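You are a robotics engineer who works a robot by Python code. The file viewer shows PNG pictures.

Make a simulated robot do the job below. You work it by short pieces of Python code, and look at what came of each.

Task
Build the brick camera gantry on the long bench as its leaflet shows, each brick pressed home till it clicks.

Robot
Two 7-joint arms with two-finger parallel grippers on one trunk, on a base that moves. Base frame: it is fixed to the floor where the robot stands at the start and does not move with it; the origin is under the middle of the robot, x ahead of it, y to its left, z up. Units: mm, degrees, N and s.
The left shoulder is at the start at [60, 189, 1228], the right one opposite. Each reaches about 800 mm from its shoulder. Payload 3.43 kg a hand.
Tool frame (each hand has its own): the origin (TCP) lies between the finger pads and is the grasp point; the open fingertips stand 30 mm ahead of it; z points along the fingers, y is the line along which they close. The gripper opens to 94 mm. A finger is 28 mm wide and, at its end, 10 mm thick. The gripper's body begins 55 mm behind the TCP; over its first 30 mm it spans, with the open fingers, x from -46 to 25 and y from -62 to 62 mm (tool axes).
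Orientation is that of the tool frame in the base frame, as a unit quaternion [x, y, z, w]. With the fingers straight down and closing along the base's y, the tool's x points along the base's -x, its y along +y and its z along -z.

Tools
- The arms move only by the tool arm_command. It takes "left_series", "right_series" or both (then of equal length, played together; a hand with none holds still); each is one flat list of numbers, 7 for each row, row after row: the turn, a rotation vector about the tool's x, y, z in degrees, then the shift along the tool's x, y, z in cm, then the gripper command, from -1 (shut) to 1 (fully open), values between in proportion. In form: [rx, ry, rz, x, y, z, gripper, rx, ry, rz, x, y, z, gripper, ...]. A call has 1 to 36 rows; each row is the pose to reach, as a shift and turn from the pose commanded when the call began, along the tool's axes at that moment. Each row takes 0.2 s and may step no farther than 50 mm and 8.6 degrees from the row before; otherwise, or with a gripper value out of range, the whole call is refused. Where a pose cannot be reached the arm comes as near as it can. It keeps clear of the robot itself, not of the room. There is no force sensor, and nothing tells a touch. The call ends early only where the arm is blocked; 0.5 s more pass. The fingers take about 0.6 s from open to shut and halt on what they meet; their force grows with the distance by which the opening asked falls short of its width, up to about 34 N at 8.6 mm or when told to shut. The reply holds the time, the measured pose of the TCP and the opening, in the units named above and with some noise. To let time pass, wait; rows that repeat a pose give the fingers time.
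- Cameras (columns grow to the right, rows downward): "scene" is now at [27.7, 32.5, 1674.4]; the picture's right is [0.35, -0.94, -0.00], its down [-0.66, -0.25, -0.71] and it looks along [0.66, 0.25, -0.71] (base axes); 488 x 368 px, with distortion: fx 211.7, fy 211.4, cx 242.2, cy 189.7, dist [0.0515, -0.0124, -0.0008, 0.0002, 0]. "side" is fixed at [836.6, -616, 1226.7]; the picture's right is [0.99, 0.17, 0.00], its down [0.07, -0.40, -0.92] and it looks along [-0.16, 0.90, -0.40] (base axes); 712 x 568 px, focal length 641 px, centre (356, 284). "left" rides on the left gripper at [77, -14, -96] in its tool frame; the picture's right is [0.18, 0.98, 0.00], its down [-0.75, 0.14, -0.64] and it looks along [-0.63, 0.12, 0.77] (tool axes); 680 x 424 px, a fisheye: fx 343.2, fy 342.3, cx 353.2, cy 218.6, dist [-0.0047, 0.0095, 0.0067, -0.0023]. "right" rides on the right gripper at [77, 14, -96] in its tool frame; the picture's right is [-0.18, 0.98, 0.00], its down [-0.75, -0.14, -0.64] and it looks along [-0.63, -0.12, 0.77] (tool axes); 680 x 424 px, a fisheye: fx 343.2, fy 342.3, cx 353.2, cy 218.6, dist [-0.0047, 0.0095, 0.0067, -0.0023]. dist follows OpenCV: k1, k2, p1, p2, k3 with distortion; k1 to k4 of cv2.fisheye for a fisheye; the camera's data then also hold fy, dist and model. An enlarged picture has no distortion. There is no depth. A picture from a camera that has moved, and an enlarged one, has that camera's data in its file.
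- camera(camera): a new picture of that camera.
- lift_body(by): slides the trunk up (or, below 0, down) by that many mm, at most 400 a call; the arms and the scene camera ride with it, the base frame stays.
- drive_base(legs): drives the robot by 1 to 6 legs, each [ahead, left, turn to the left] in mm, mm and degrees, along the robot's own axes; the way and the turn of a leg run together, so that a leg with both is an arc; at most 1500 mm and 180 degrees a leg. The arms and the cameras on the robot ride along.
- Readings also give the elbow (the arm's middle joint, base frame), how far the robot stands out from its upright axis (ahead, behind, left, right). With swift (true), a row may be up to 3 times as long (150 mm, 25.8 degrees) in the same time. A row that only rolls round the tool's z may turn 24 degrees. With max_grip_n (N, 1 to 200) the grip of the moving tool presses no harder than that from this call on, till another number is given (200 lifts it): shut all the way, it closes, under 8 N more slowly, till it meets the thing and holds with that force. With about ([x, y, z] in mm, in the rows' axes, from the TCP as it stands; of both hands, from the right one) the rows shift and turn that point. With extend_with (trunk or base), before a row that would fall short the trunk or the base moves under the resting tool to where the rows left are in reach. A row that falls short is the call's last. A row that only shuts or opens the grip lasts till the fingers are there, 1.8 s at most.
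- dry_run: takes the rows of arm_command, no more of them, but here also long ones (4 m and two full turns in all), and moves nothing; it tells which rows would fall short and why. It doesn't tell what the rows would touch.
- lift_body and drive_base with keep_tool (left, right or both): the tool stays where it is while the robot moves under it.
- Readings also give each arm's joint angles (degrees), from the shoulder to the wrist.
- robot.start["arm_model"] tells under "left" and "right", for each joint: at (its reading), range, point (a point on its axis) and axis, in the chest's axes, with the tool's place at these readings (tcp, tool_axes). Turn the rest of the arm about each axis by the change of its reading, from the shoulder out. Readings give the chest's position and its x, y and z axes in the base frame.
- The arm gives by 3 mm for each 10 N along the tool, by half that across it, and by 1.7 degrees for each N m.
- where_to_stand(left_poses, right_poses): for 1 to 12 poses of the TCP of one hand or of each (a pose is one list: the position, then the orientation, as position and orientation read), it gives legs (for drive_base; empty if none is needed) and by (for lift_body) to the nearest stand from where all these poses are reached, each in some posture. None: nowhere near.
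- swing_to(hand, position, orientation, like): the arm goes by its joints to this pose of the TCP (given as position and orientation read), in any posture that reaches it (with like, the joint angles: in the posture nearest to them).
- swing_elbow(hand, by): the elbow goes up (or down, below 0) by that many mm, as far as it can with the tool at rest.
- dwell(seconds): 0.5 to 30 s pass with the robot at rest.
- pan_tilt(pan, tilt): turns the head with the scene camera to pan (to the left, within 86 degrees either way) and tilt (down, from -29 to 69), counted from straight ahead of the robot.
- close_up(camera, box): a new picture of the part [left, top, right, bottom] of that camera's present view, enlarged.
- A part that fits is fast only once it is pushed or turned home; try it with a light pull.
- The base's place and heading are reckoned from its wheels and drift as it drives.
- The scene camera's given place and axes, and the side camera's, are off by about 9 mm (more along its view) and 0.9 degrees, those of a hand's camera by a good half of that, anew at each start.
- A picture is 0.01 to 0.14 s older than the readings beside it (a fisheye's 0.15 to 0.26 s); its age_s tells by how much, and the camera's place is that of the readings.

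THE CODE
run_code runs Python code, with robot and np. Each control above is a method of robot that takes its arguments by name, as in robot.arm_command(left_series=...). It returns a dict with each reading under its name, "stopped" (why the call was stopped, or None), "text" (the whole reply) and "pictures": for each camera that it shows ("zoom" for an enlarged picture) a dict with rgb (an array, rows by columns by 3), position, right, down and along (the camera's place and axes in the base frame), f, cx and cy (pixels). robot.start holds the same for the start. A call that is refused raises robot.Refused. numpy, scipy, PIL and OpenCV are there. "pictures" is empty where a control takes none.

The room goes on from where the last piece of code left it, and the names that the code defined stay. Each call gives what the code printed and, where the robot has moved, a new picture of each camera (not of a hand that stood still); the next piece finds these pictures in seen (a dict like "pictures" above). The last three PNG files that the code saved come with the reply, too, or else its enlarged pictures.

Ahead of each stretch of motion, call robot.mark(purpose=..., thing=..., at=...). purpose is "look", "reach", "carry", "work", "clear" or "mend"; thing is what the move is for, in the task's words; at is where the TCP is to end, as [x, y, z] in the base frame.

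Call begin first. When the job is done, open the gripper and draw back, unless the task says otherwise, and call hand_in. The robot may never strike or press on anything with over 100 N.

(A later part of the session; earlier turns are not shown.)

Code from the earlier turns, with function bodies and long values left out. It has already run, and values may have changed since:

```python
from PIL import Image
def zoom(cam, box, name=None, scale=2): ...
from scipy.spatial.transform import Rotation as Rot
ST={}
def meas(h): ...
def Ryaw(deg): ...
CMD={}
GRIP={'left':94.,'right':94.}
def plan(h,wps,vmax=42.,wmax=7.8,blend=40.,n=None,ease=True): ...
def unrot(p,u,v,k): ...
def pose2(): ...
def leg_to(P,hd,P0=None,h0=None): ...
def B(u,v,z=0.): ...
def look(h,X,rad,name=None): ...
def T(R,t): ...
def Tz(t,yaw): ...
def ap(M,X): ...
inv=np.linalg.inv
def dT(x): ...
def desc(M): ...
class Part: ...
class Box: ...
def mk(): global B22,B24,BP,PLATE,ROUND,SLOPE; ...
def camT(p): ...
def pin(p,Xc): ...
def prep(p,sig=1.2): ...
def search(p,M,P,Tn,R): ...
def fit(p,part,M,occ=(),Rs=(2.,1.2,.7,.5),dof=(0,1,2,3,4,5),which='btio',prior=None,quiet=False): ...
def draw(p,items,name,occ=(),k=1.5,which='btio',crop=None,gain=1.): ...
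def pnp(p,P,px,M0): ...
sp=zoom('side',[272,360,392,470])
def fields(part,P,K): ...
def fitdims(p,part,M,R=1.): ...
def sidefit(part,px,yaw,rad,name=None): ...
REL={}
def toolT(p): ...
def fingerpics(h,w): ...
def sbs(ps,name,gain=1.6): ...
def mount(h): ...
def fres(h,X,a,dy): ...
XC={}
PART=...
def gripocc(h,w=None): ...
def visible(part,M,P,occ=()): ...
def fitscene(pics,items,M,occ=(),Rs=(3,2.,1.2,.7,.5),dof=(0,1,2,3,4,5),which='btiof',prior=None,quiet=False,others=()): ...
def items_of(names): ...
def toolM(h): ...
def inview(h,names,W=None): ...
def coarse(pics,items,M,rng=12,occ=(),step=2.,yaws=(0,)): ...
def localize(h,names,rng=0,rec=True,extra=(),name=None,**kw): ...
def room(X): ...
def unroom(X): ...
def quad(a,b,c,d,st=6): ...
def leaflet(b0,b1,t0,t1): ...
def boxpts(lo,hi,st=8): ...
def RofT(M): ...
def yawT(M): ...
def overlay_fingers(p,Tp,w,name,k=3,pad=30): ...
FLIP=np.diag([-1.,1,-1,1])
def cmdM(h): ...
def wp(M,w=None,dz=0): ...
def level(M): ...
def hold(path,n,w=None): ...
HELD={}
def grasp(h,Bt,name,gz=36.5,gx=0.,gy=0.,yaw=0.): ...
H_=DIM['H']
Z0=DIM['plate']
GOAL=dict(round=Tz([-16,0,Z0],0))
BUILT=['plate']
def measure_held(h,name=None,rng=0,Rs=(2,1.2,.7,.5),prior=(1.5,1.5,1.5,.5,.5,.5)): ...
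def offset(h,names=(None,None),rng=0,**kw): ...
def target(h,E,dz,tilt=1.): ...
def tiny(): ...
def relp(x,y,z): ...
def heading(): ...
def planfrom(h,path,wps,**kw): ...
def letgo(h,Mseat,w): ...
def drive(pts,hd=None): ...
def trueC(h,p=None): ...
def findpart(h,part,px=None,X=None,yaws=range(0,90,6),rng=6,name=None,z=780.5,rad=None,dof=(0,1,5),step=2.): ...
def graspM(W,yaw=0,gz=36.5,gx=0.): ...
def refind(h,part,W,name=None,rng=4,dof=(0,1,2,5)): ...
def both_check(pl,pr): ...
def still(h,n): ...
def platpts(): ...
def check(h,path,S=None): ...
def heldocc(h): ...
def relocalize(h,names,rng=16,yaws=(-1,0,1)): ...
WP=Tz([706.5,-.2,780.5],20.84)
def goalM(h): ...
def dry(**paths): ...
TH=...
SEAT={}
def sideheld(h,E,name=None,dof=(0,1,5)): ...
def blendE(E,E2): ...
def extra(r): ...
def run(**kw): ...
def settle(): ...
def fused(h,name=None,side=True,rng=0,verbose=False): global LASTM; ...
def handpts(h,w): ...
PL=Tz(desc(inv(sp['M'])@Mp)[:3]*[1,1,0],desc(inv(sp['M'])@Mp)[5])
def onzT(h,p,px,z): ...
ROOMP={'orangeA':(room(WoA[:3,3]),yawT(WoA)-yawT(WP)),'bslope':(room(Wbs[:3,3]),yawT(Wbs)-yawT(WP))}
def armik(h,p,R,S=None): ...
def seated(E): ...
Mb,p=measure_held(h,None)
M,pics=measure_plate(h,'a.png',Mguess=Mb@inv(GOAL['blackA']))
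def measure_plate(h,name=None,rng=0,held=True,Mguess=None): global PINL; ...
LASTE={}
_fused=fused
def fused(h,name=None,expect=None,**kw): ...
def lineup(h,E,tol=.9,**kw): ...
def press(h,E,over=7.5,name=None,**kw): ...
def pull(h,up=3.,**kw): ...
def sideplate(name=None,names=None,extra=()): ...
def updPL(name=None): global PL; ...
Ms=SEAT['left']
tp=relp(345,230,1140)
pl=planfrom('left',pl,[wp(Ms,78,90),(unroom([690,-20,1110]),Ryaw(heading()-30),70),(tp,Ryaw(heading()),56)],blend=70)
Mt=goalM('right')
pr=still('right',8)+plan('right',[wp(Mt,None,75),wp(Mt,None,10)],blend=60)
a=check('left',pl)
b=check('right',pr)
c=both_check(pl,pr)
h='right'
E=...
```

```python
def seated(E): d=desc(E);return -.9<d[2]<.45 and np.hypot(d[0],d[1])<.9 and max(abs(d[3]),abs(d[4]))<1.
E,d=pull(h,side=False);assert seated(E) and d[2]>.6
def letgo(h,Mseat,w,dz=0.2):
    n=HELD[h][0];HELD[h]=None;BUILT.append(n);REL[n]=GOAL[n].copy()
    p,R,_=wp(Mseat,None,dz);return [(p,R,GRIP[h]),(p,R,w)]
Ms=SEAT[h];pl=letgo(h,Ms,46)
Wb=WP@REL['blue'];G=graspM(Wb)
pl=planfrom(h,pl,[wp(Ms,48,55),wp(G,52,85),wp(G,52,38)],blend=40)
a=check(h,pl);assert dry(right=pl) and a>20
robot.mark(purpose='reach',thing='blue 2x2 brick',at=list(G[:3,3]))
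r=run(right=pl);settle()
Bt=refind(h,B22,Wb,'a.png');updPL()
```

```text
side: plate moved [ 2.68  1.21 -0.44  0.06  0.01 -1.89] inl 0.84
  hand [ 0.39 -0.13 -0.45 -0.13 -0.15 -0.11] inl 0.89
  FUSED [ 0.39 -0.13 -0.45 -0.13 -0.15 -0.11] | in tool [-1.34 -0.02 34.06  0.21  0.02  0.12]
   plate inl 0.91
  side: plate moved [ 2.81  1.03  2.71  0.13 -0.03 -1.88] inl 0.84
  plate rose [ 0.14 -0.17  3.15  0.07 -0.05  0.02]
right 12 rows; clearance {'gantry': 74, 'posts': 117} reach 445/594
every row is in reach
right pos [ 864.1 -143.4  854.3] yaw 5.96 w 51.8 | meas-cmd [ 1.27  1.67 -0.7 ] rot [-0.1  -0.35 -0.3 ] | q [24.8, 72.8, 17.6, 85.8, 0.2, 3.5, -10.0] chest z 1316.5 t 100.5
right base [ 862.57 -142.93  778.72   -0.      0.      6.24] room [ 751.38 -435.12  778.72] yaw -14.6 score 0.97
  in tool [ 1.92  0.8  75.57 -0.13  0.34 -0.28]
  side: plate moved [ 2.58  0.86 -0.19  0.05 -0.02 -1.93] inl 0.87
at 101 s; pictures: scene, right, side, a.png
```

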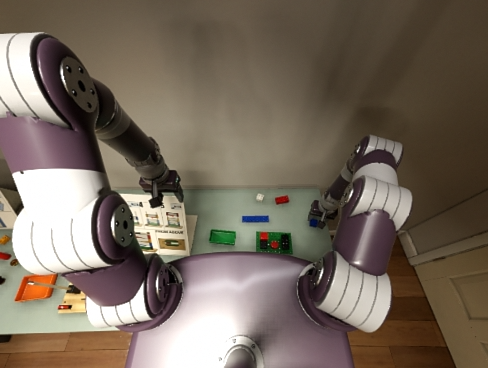

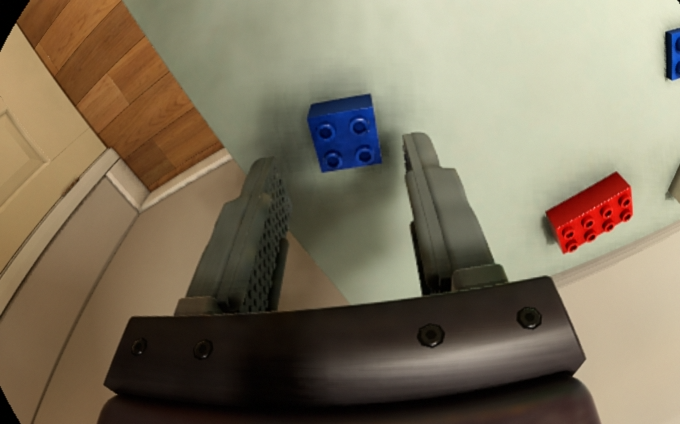

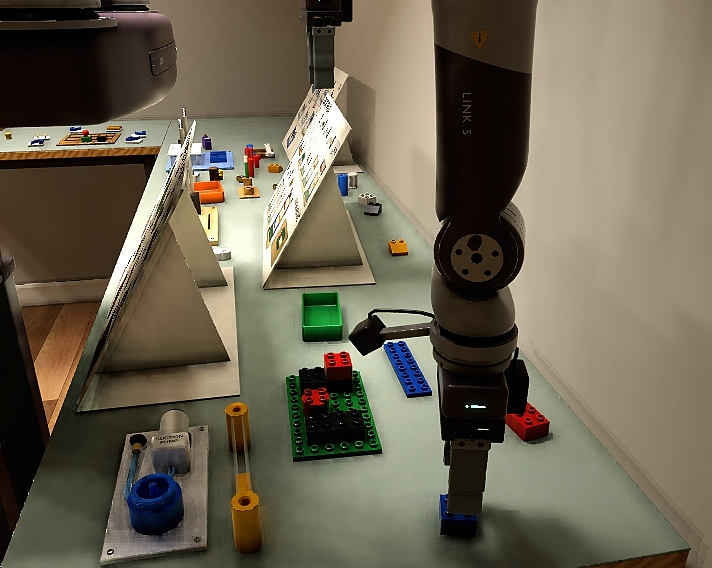

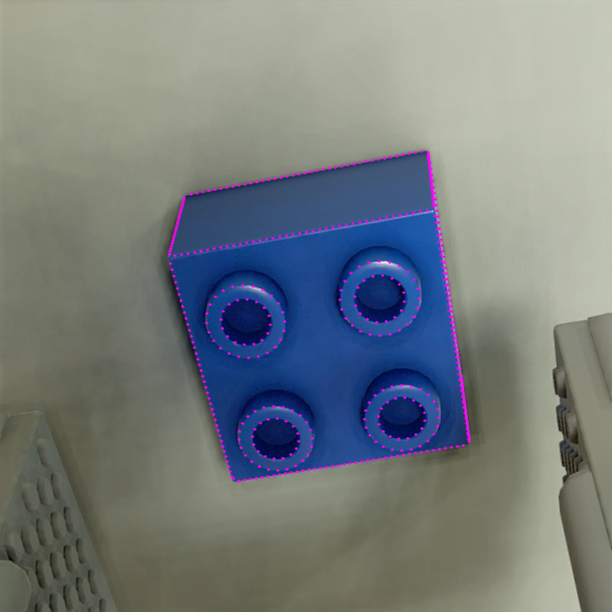

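```python
BIAS={id(B22):.7,id(B24):.25,id(SLOPE):.5,id(BP):.1}
def unbias(h,E):
    n,Bt=HELD[h];c=inv(Bt)@XC[h];d=c[:3,3]/np.linalg.norm(c[:3,3]);return E@Tz(d*BIAS.get(id(PART[n]),0),0)
def fused(h,name=None,expect=None,**kw):
    LASTE[h]=None if expect is None else Tz([0,0,expect],0)
    E=_fused(h,name,**kw)
    if kw.get('side',True) is False: E=unbias(h,E);print('   unbiased',desc(E),end='')
    print('   plate inl %.2f'%PINL);return E
def comp(h,M): M=M.copy();M[:3,3]-=np.clip(meas(h)[0]-CMD[h][0],-4,4);return M
robot.mark(purpose='reach',thing='blue 2x2 brick',at=list(G[:3,3]))
grasp(h,Bt,'blue',gz=38.);assert 28<ST['right_width']<34
Mt=comp(h,goalM(h))
pl=plan(h,[wp(cmdM(h),None,60),wp(Mt,None,40),wp(Mt,None,9.5)],blend=35)
a=check(h,pl);assert dry(right=pl) and a>20
robot.mark(purpose='carry',thing='blue 2x2 brick',at=list(Mt[:3,3]))
r=run(right=pl);settle()
E=fused(h,None,rng=4,side=False)
E=lineup(h,E,side=False);E=press(h,E,name='a.png',side=False)
if seated(E): E,d=pull(h,side=False)
```

```text
right pos [ 862.8 -143.7  817.7] yaw 6.42 w 30.3 | meas-cmd [1.73 0.85 0.27] rot [-0.22 -0.13 -0.12] | q [24.6, 80.0, 17.1, 79.3, 0.0, 3.3, -10.1] chest z 1316.5 t 102.5
right 8 rows; clearance {'gantry': 110, 'posts': 105} reach 462/594
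every row is in reach
right pos [738.9 -40.  853. ] yaw 18.42 w 30.3 | meas-cmd [ 1.33 -0.44 -0.23] rot [ 0.13 -0.09 -0.5 ] | q [2.6, 65.9, 31.3, 100.2, -0.6, -17.6, 0.4] chest z 1316.5 t 104.5
  hand [-0.4  -1.58 11.11  0.37 -0.2  -0.44] inl 0.91
  FUSED [-0.4  -1.58 11.11  0.37 -0.2  -0.44] | in tool [-1.01  0.09 37.24  0.13  0.46  0.16]
   unbiased [-0.75 -1.5  11.71  0.37 -0.2  -0.44]   plate inl 0.88
  hand [ 0.56  0.32  3.85 -0.19 -0.15  0.05] inl 0.91
  FUSED [ 0.56  0.32  3.85 -0.19 -0.15  0.05] | in tool [-1.04  0.08 37.28  0.1   0.4   0.14]
   unbiased [ 0.2   0.4   4.45 -0.19 -0.15  0.05]   plate inl 0.88
every row is in reach
right pos [737.6 -36.3 842.5] yaw 19.00 w 30.3 | meas-cmd [-0.11  2.03  7.13] rot [-0.03 -0.39 -0.3 ] | q [1.8, 70.6, 27.0, 100.3, 0.7, -18.1, -0.5] chest z 1317.9 t 107.6
  hand [ 0.43 -0.17 -0.37  0.17 -0.38 -0.07] inl 0.91
  FUSED [ 0.43 -0.17 -0.37  0.17 -0.38 -0.07] | in tool [-1.15  0.06 37.32 -0.1   0.3   0.13]
   unbiased [ 0.07 -0.09  0.22  0.17 -0.38 -0.07]   plate inl 0.88
  side: plate moved [ 2.73  1.64 -0.24  0.04 -0.03 -1.8 ] inl 0.80
  hand [ 0.34 -0.2  -0.26  0.14 -0.35 -0.13] inl 0.90
  FUSED [ 0.34 -0.2  -0.26  0.14 -0.35 -0.13] | in tool [-1.15  0.06 37.32 -0.07  0.3   0.14]
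   unbiased [-0.02 -0.12  0.34  0.14 -0.35 -0.13]   plate inl 0.87
  side: plate moved [ 2.7   1.08  2.23 -0.18  0.06 -1.77] inl 0.76
  plate rose [-0.01 -0.56  2.47 -0.22  0.08  0.03]
at 110 s; pictures: scene, right, side, a.png
```

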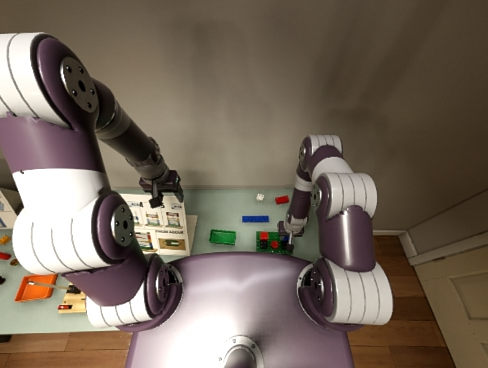

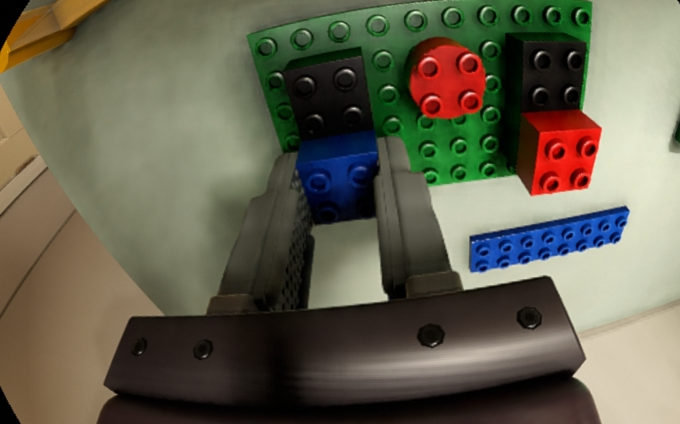

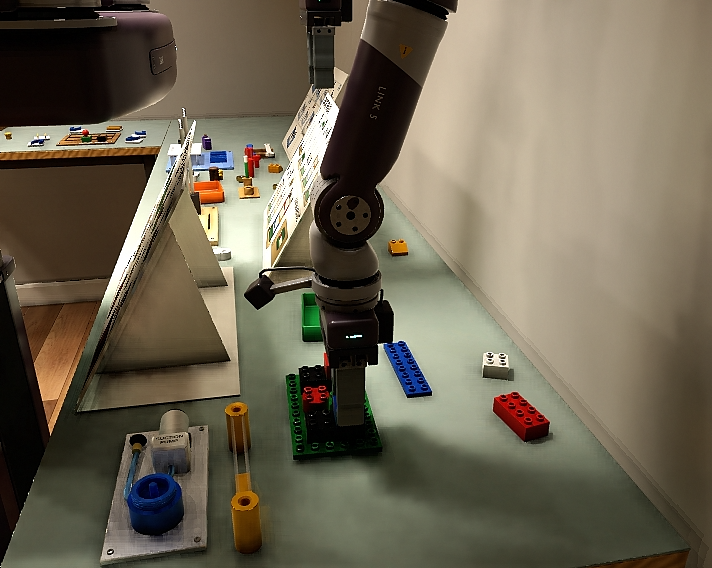

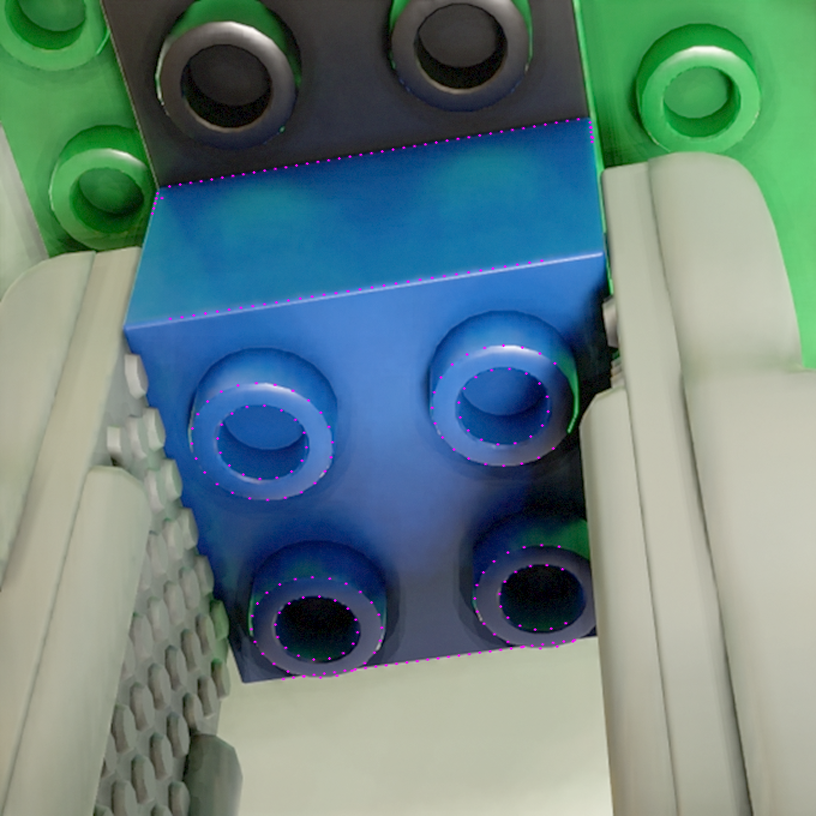

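```python
def handpts(h,w):
    sg=1 if h=='right' else -1;w=w/2;b=max(54,w+16)
    t=np.linspace(0,2*np.pi,20,endpoint=False);cyl=np.array([(41*np.cos(a),41*np.sin(a),z) for a in t for z in np.arange(-245,-115,12)])
    return np.vstack([boxpts([-14,w,-55],[14,w+18,8]),boxpts([-14,-w-18,-55],[14,-w,8]),boxpts([-14,w,8],[14,w+11,30]),boxpts([-14,-w-11,8],[14,-w,30]),boxpts([-26,-b,-120],[26,b,-55],12),boxpts([-47,-22,-115],[-26,22,-60],10),boxpts([60,sg*14-16,-115],[95,sg*14+16,-80]),cyl])
Ms=SEAT['right'];pr=letgo('right',Ms,46);tp=relp(345,-190,1140)
pr=planfrom('right',pr,[wp(Ms,48,70),(relp(345,-190,1020),Ryaw(heading()),52),(tp,Ryaw(heading()),52)],blend=60)
WoA=Tz(unroom(ROOMP['orangeA'][0]),yawT(WP)+ROOMP['orangeA'][1]);G=graspM(WoA,gz=35.5,gx=0)
Gc=comp('left',G);back=unroom([-10,0,0])-unroom([0,0,0])
pl=plan('left',[(unroom([845,235,1125]),RofT(G),52),(Gc[:3,3]+back+[0,0,130],),wp(Gc,50,38)],blend=45)
a=check('left',pl);b=check('right',pr);c=both_check(pl,pr);ok=dry(left=pl+[wp(Gc,50,-3)],right=pr);tiny()
```

```text
left 20 rows; clearance {'disc': 35, 'wall': 22} reach 539/594
  own chest plate 94
right 11 rows; clearance {'gantry': 100, 'posts': 96} reach 370/594
hand-hand 335
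every row is in reach
at 110 s; pictures: scene, side, z.png
```

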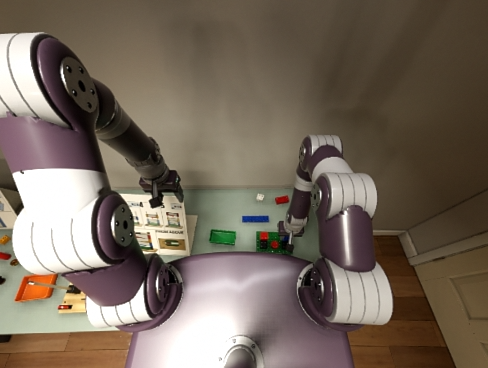

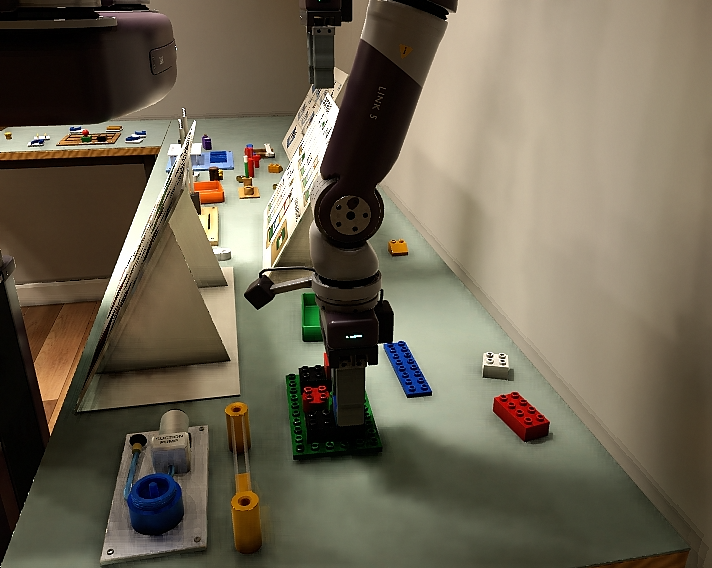

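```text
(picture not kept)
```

```python
check('left',pl+[wp(Gc,50,0)])
robot.mark(purpose='reach',thing='orange slope brick',at=list(G[:3,3]))
r=run(left=pl,right=pr);settle()
h='left';Bt=refind(h,SLOPE,WoA,'a.png');updPL()
zoom('side',[300,60,480,290],'b.png',1.1)
```

```text
left 21 rows; clearance {'disc': 13, 'wall': 22} reach 558/594
left pos [726.4 540.5 854.5] yaw 112.59 w 50.8 | meas-cmd [ 2.7  -1.25 -0.9 ] rot [-0.29 -0.22 -0.29] | q [19.6, 86.4, 7.3, 58.4, 0.7, 27.8, 71.3] chest z 1317.6 t 114.5
right pos [ 770.1  -16.  1140.1] yaw 20.51 w 51.5 | meas-cmd [1.53 2.36 0.1 ] rot [-0.12 -0.61 -0.59] | q [0.0, 18.8, 11.2, 130.0, -0.6, 19.4, 1.0] chest z 1317.6 t 114.5
left base [726.99 539.04 781.82   0.     0.   112.97] room [867.29 250.47 781.82] yaw 92.1 score 0.91
  in tool [ 1.13  0.14 72.79 -0.09 -0.35 -0.38]
  side: plate moved [ 2.52  1.4  -0.17  0.04 -0.   -1.72] inl 0.87
at 115 s; pictures: scene, right, left, side, a.png, b.png
```

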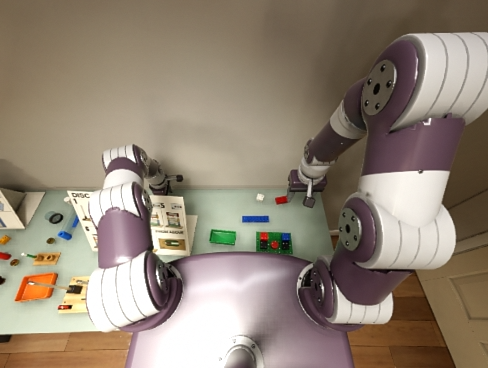

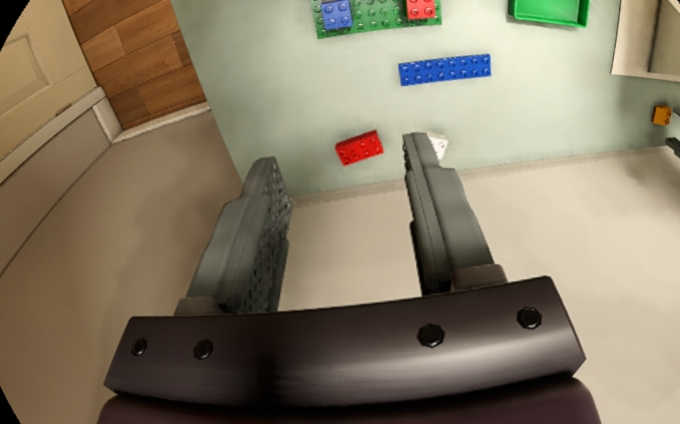

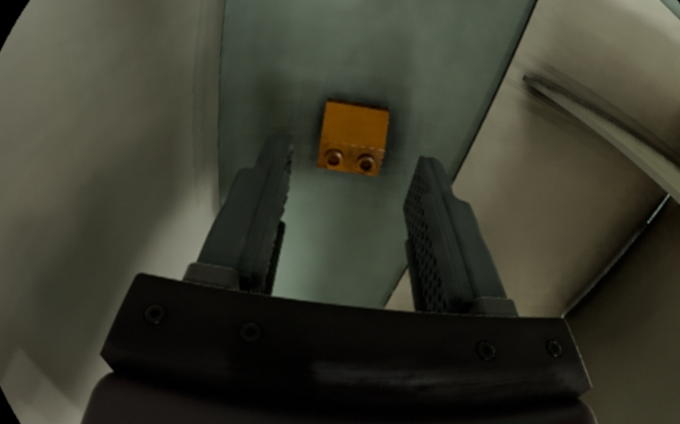

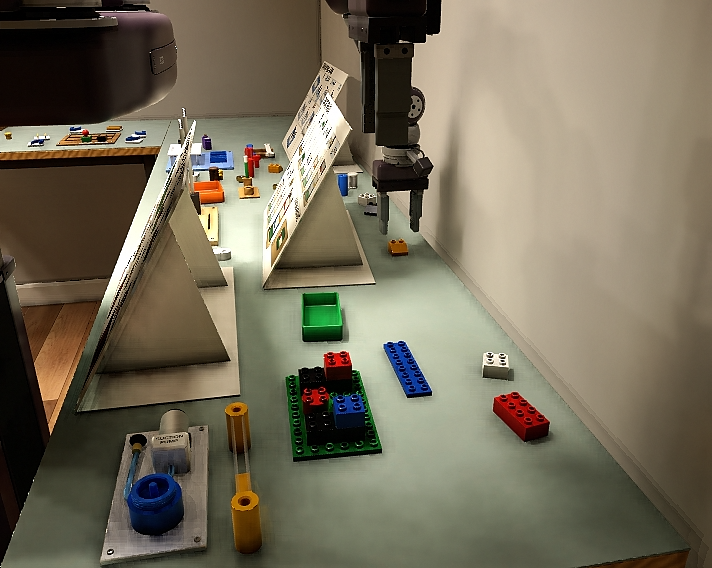

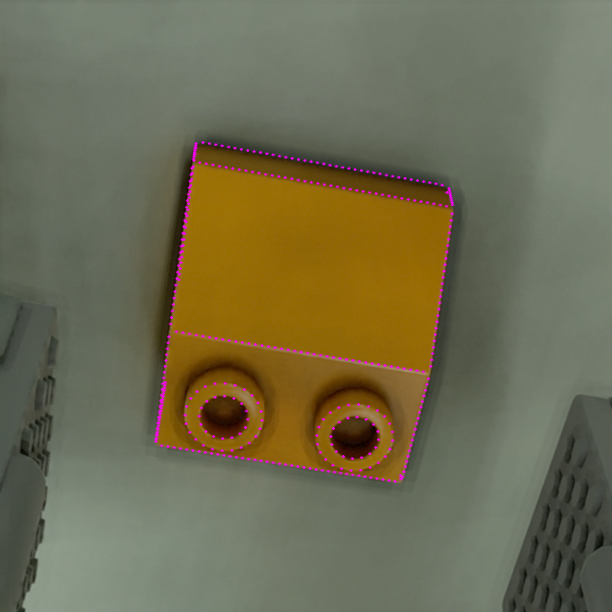

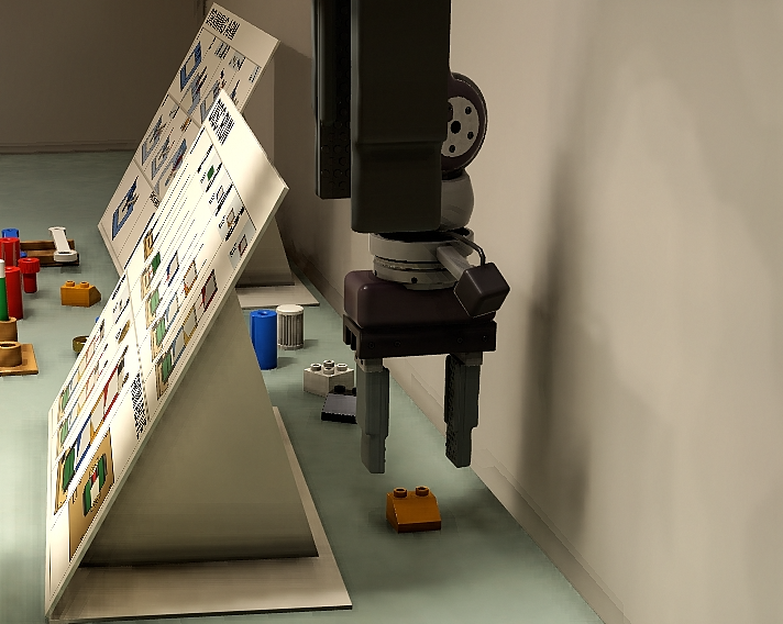

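```python
GOAL.update(orangeA=Tz([-16,-48,Z0+H_],0),orangeB=Tz([-16,48,Z0+H_],0))
grasp(h,Bt,'orangeA',gz=35.5,gx=-1.);assert 28<ST['left_width']<34
measure_held(h,None,rng=2,prior=(.5,1.5,.3,.5,.3,.5))
Mt=comp(h,level(WP@PL@GOAL['orangeA']@Tz([-6,0,0],0)@inv(HELD[h][1])))
p0=room(CMD[h][0])
pl=plan(h,[(unroom([p0[0]-6,p0[1]-5,p0[2]+60]),),(unroom([850,40,900]),),(unroom([720,-200,915]),Ryaw(yawT(WP)+15)),wp(Mt,None,55),wp(Mt,None,10)],blend=50)
a=check(h,pl[2:]);c=both_check(pl,still('right',1));ok=dry(left=pl);tiny()
```

```text
left pos [727.6 538.3 814.3] yaw 112.84 w 30.4 | meas-cmd [ 3.05 -1.26 -3.81] rot [-0.22 -0.13 -0.42] | q [19.2, 95.9, 4.8, 49.1, 0.7, 30.1, 72.2] chest z 1317.6 t 116.7
  fit n 245 of 246 med 0.047 inl 0.93 sd [0.12 0.22 0.16 0.74 0.29 0.5 ]
  held orangeA in tool [-1.   -0.68 33.77  1.43  0.73  0.86]
  own chest plate 86
left 20 rows; clearance {'gantry': 76, 'disc': 33, 'wall': 26, 'posts': 66} reach 530/594
hand-hand -23
left hand would fall short: row 18, 19, 20, 21, 22 (row 18: the arm would meet the other arm; short by 28.0 mm and 3.0 degrees; another posture of the arm reaches the last pose; with extend_with the robot looks for a place from which the rows are in reach)
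at 117 s; pictures: scene, left, side, z.png
```

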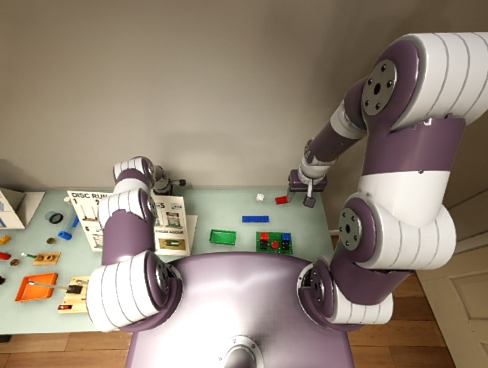

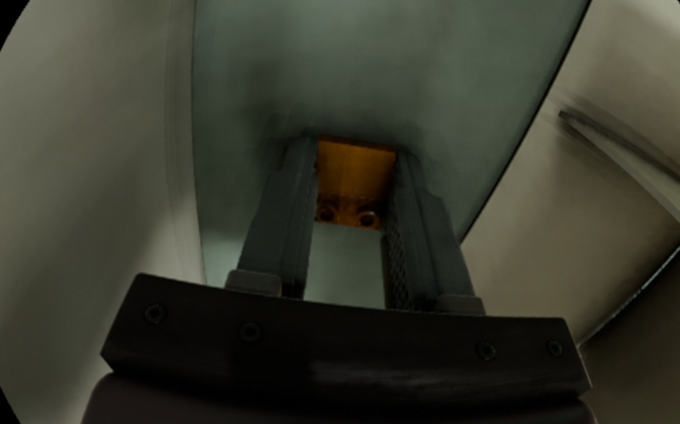

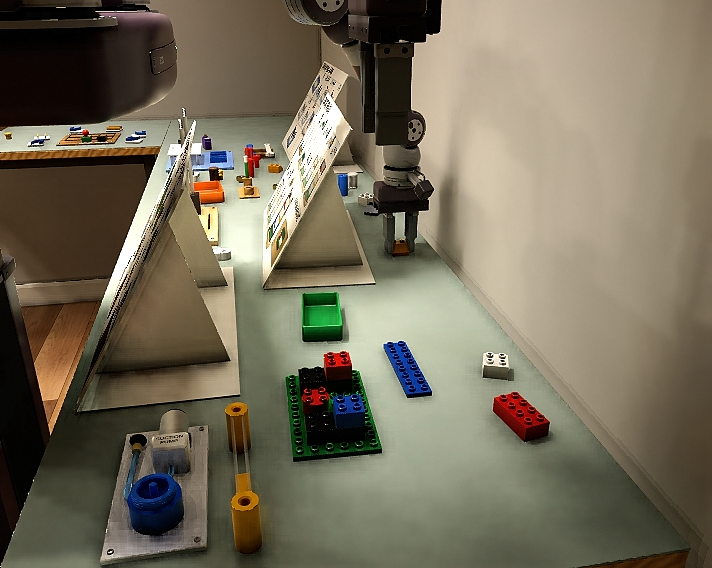

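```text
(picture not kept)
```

```python
GN={'left':(-.07,-.28,-.2),'right':(.02,.12,.13)}
def snap(h):
    n,Bt=HELD[h];d=desc(Bt@FLIP);d[1],d[3],d[5]=GN[h]
    HELD[h]=(n,T(Rot.from_euler('xyz',d[3:],degrees=True),d[:3])@FLIP)
def heldgripocc(h):
    w=(ST[h+'_width']+1.2)/2;Mi=inv(XC[h])
    return [(Box([-14.5,w+.4,-60],[14.5,w+12,30.5]),Mi),(Box([-14.5,-w-12,-60],[14.5,-w-.4,30.5]),Mi),(Box([10,w-2,-60],[15.5,w+1,15]),Mi),(Box([10,-w-1,-60],[15.5,-w+2,15]),Mi),(Box([-17,w+.4,-60],[17,w+20,8]),Mi),(Box([-17,-w-20,-60],[17,-w-.4,8]),Mi),(Box([-46,-62,-85],[26,62,-53]),Mi)]
def measure_held(h,name=None,rng=0,Rs=(2,1.2,.7,.5),prior=(1,12,1,5,.5,3)):
    snap(h);n,Bt=HELD[h];pt=PART[n];p0=robot.camera(camera=h)['pictures'][h];Mb=inv(XC[h])@Bt
    p=look(h,ap(camT(p0)@Mb,[0,0,pt.h*.6]),min(np.hypot(pt.a,pt.b)+6,62));oc=heldgripocc(h)
    Mb,m=fitscene([p],[(pt,np.eye(4))],Mb,oc,Rs=((3.5,) if rng else ())+tuple(Rs),prior=np.array(prior)*.3*(.4 if rng else 1))
    HELD[h]=(n,XC[h]@Mb);print('  held',n,'in tool',desc(XC[h]@Mb@FLIP));global HINL;HINL=m['inl']
    if name: draw(p,[(pt,Mb)],name,oc,gain=1.8,k=1.1)
    return Mb,p
def fused(h,name=None,expect=None,rng=0,side=False,off=0.):
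    import io,contextlib
    LASTE[h]=None if expect is None else Tz([off,0,expect],0)
    with contextlib.redirect_stdout(io.StringIO()):
        Mb,p=measure_held(h,name);M,pics=measure_plate(h,None,rng)
    E=inv(GOAL[HELD[h][0]])@inv(M)@Mb;Eu=unbias(h,E)
    print('  offset',desc(Eu),'raw z %.2f'%E[2,3],'| in tool',desc(HELD[h][1]@FLIP),'inl %.2f %.2f'%(HINL,PINL));global LASTM;LASTM=M
    return Eu
measure_held(h,'a.png',rng=2)
Mt=comp(h,level(WP@PL@GOAL['orangeA']@Tz([-6,0,0],0)@inv(HELD[h][1])));Mt[2,3]-=2
pl=plan(h,[(unroom([p0[0]-6,p0[1]-5,p0[2]+60]),),(unroom([850,40,900]),),(unroom([720,-200,915]),Ryaw(yawT(WP)+15)),wp(Mt,None,55),wp(Mt,None,11)],blend=50)
pr=plan('right',[(relp(340,-410,1140),Ryaw(heading()-10))])
a=check(h,pl[2:]);b=check('right',pr);c=both_check(pl,pr);assert dry(left=pl,right=pr) and min(a,b,c)>20
robot.mark(purpose='carry',thing='orange slope brick',at=list(Mt[:3,3]))
r=run(left=pl,right=pr);settle()
E=fused(h,'b.png',rng=4)
```

```text
fit n 332 of 335 med 0.067 inl 0.89 sd [0.13 0.15 0.17 0.56 0.32 0.41]
  held orangeA in tool [-1.   -0.16 33.83 -0.28  0.84 -0.19]
  own chest plate 86
left 20 rows; clearance {'gantry': 76, 'disc': 33, 'wall': 26, 'posts': 66} reach 531/594
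right 8 rows; clearance {} reach 360/594
hand-hand 142
every row is in reach
left pos [700.8 -51.  851.1] yaw 18.42 w 30.4 | meas-cmd [ 2.08 -1.52 -1.52] rot [ 0.04 -0.23 -0.52] | q [-61.1, 81.1, 11.2, 68.2, -0.2, 19.2, 58.7] chest z 1317.4 t 122.2
right pos [ 842.7 -224.5 1137.7] yaw 10.91 w 51.5 | meas-cmd [-0.4   1.01 -2.3 ] rot [ 0.15 -0.33 -0.19] | q [37.8, 27.1, 9.7, 114.5, 0.5, 28.4, -28.2] chest z 1317.4 t 122.2
  offset [-7.69 -0.58 11.32  0.32 -0.72 -0.31] raw z 10.89 | in tool [-1.45 -0.13 33.93 -0.32 -0.85 -0.27] inl 0.90 0.95
at 123 s; pictures: scene, right, left, side, a.png, b.png
```

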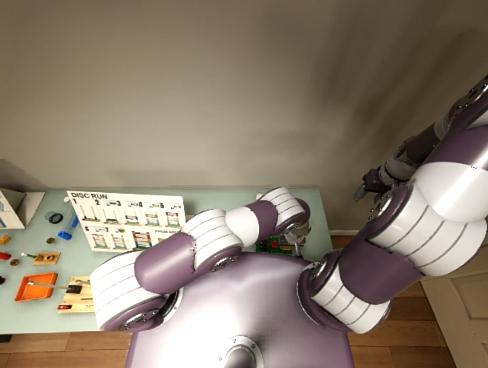

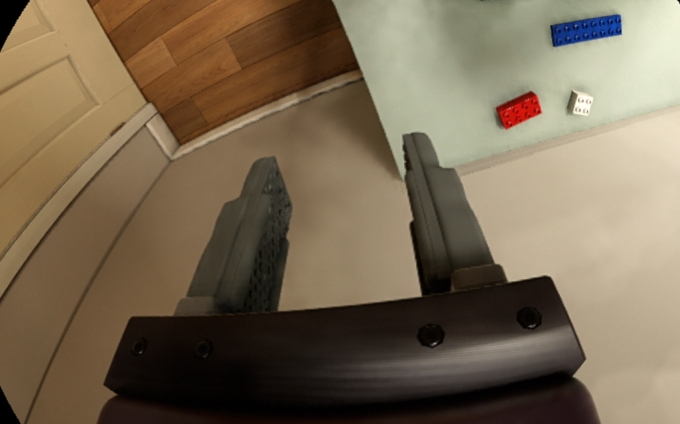

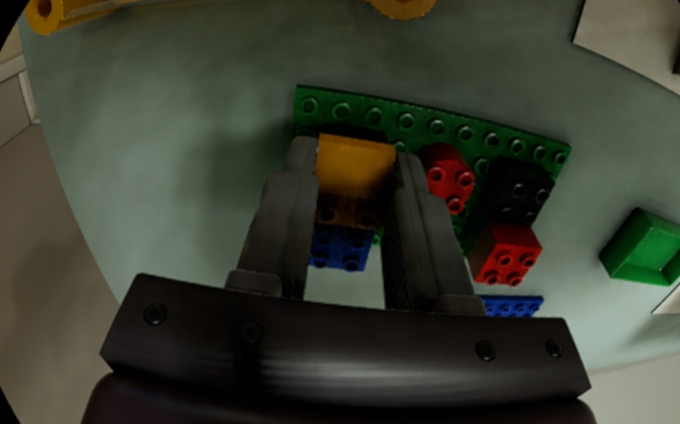

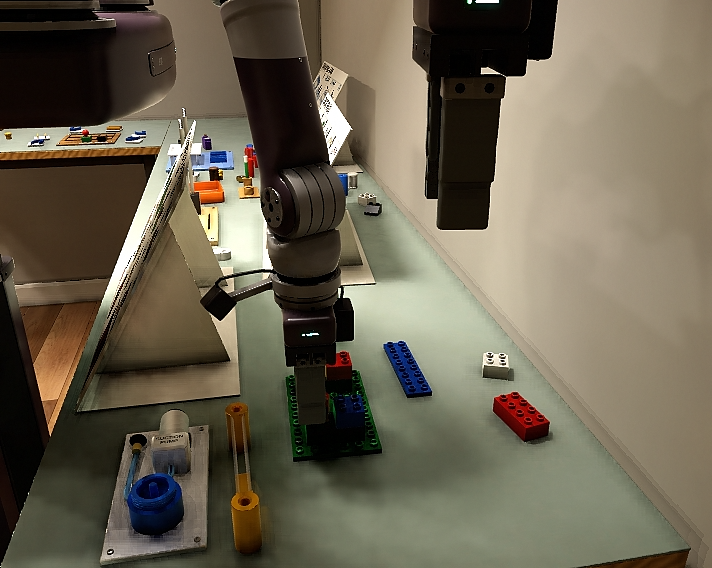

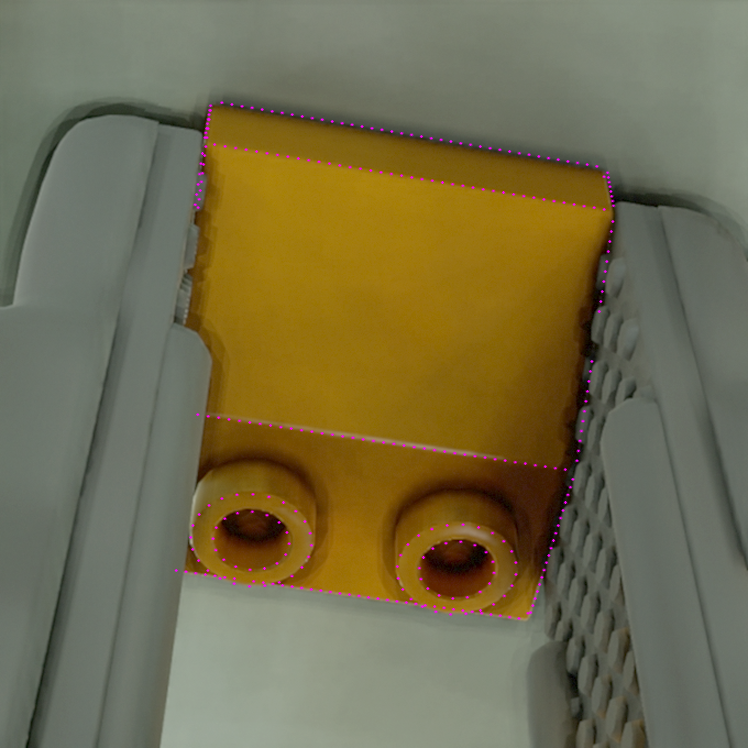

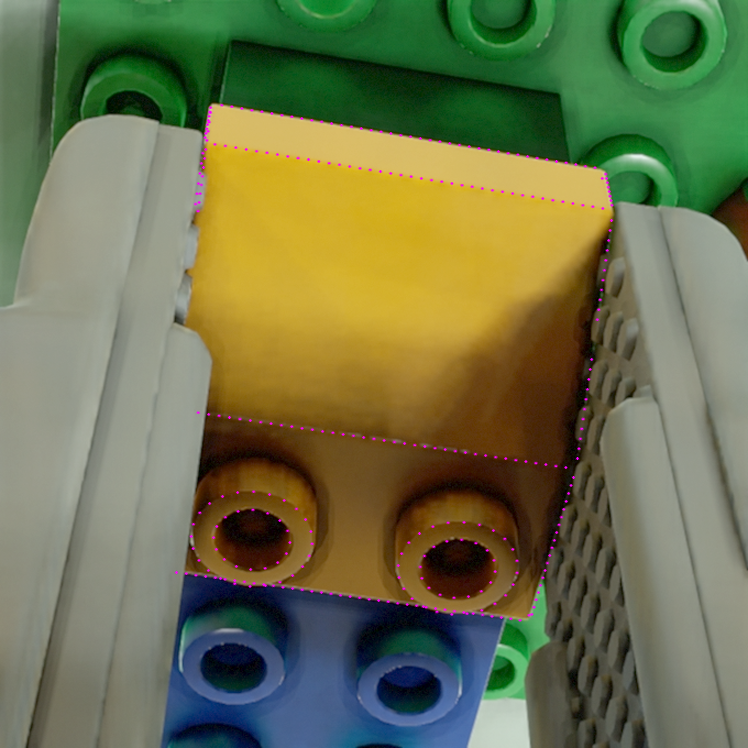

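```python
def snap(h):
    n,Bt=HELD[h];d=desc(Bt@FLIP);d[1],d[3],d[5]=GN[h]
    if PART[n] is SLOPE: d[4]=0
    HELD[h]=(n,T(Rot.from_euler('xyz',d[3:],degrees=True),d[:3])@FLIP)
_mh=measure_held
def measure_held(h,name=None,rng=0,**kw):
    if PART[HELD[h][0]] is SLOPE: kw['prior']=(1,12,1,5,4,3)
    return _mh(h,name,rng,**kw)
def lineup(h,E,tol=.9,off=0.,dz=6.3,tilt=.4):
    for i in range(3):
        d=desc(E)
        if np.hypot(d[0]-off,d[1])<tol and abs(d[5])<1. and d[2]<8.5: return E
        Mt=target(h,Tz([-off,0,0],0)@E,dz,tilt)
        run(**{h:plan(h,[wp(Mt)],n=3 if d[2]>8 else 2)},quiet=True);settle();E=fused(h,expect=dz,off=off)
    raise RuntimeError('not lined up')
def press(h,E,over=7.5,name=None,tilt=.3):
    robot.mark(purpose='work',thing=TH[HELD[h][0]],at=list(goalM(h)[:3,3]))
    Ms=target(h,E,0,tilt);SEAT[h]=Ms
    pl=[wp(Ms,GRIP[h],z) for z in [5,2.8,0]+list(np.linspace(0,-over,int(np.ceil(over/3.8))+1)[1:])]
    assert dry(**{h:pl});r=run(**{h:pl});settle()
    return fused(h,name,expect=0)
def pull(h,up=3.):
    M0,_=sideplate()
    run(**{h:plan(h,[wp(SEAT[h],None,up)],n=2,ease=False)},quiet=True);settle()
    E=fused(h,expect=0);M1,_=sideplate();d=desc(inv(M0)@M1);print('  plate rose',d);return E,d
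def seated(E): d=desc(E);return -.9<d[2]<.7 and np.hypot(d[0],d[1])<.9 and max(abs(d[3]),abs(d[4]))<1.3
E=fused(h);E=lineup(h,E,off=-.4);E=press(h,E,name='a.png')
if seated(E): E,d=pull(h)
```

```text
offset [-7.78 -0.57 11.28  0.32 -0.17 -0.28] raw z 10.85 | in tool [-1.36 -0.13 33.97 -0.32 -0.3  -0.3 ] inl 0.90 0.95
  offset [-0.79  0.78  7.19  0.38 -0.13  0.23] raw z 6.76 | in tool [-1.24 -0.12 33.73 -0.28 -0.29 -0.29] inl 0.92 0.94
every row is in reach
left pos [707.3 -47.9 840.3] yaw 18.87 w 30.4 | meas-cmd [ 0.76 -1.09  7.33] rot [ 0.15 -0.04 -0.11] | q [-60.2, 84.3, 10.2, 64.6, 0.3, 20.8, 57.8] chest z 1317.3 t 125.4
  offset [-0.25 -0.04  0.62  0.28  0.02  0.45] raw z 0.20 | in tool [-1.35 -0.11 33.98 -0.29 -0.29 -0.31] inl 0.92 0.93
  side: plate moved [ 2.1   1.62 -0.39  0.05 -0.01 -1.95] inl 0.81
  offset [-0.23  0.01  0.7   0.37 -0.03  0.46] raw z 0.27 | in tool [-1.28 -0.11 33.81 -0.29 -0.28 -0.3 ] inl 0.91 0.94
  side: plate moved [ 2.    1.58  1.04 -0.42 -0.14 -1.92] inl 0.79
  plate rose [-0.1  -0.04  1.42 -0.47 -0.12  0.04]
at 127 s; pictures: scene, left, side, a.png
```

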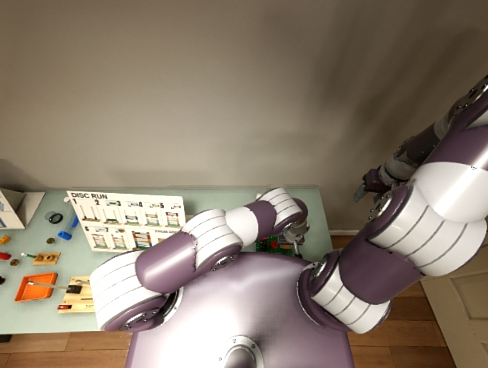

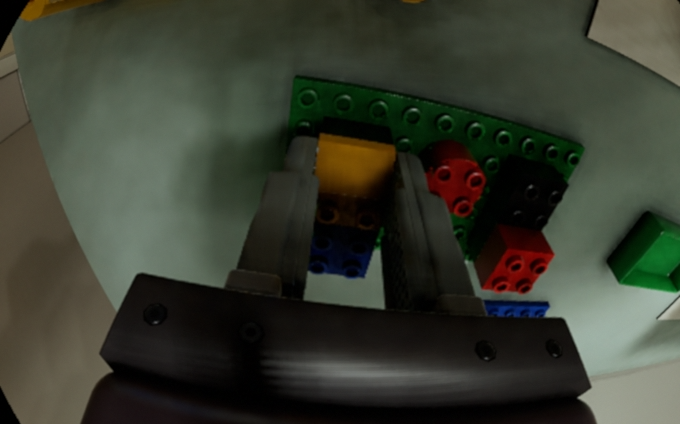

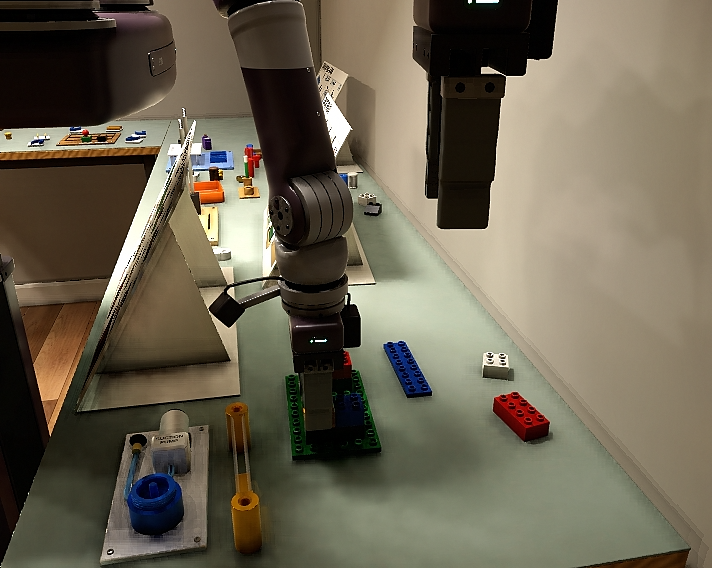

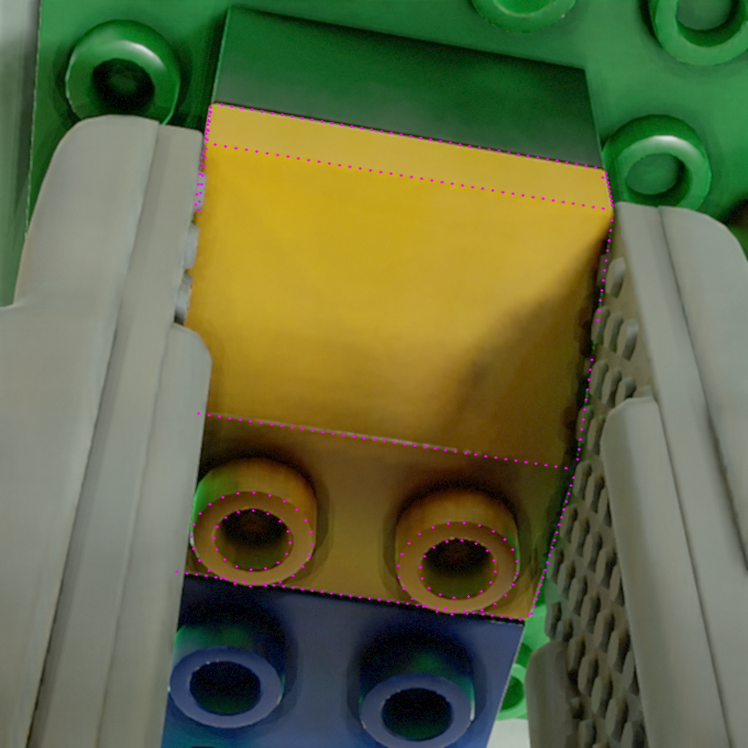

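```python
BIAS[id(SLOPE)]=0.
Ms=SEAT['left'];pl=letgo('left',Ms,46,dz=.6);tp=relp(345,200,1140)
pl=planfrom('left',pl,[wp(Ms,48,60),(unroom([700,-170,1000]),Ryaw(heading()),52),(tp,Ryaw(heading()),52)],blend=60)
a=check('left',pl);assert dry(left=pl) and a>20
robot.mark(purpose='clear',thing='orange slope brick',at=list(tp))
r=run(left=pl);updPL()
def sidecheck(names,name=None):
    Mp,p=sideplate();p=look('side',ap(camT(sp)@Mp,[0,0,35]),88);its=items_of(BUILT)
    Mp,_=fitscene([p],items_of(['plate']),Mp,Rs=(1,.6,.5),dof=(0,1,5),others=items_of(BUILT[1:]),quiet=True)
    for n in names:
        Mo,m=fitscene([p],[(PART[n],np.eye(4))],Mp@REL[n],[(PART[k],Mp@REL[k]) for k in BUILT if k!=n],Rs=(1.5,.8,.5),dof=(2,),quiet=True)
        print('  ',n,'height error %.2f inl %.2f'%((inv(Mp@REL[n])@Mo)[2,3],m['inl']))
    if name: Image.fromarray(np.clip(255*(p['rgb']/255.)**(1/1.5),0,255).astype(np.uint8)).resize((1068,852),Image.LANCZOS).save(name)
sidecheck(BUILT[1:],'a.png')
robot.mark(purpose='reach',thing='orange slope brick',at=list(unroom([710,960,1140])))
r=drive([(90,20),(85,640),(355,760)]);STAND=4
```

```text
own chest plate 74
left 17 rows; clearance {'gantry': 71, 'disc': 51, 'posts': 74} reach 517/594
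every row is in reach
left pos [ 629.   347.5 1137.5] yaw 20.73 w 51.3 | meas-cmd [ 0.83  2.11 -2.5 ] rot [-0.3  -0.29 -0.37] | q [2.8, 17.5, 14.6, 128.1, 1.3, 19.5, -4.3] chest z 1317.5 t 131.3
  side: plate moved [ 1.7   1.28 -0.01  0.01  0.01 -1.94] inl 0.85
  side: plate moved [ 1.7   1.27 -0.01  0.01  0.01 -1.94] inl 0.85
   round height error 0.09 inl 0.85
   blackB height error 0.25 inl 0.96
   blackA height error -0.06 inl 0.84
   red22 height error -0.02 inl 0.92
   blue height error -0.02 inl 0.80
   orangeA height error 0.23 inl 0.81
legs [[-271.7, 117.5, -0.3], [-5.0, 620.0, 0.0], [270.0, 120.0, 0.0]]
stopped None robot [358.57 772.04   0.  ] heading -0.740000000000002 t 138.7
at 139 s; pictures: scene, right, left, side, a.png
```

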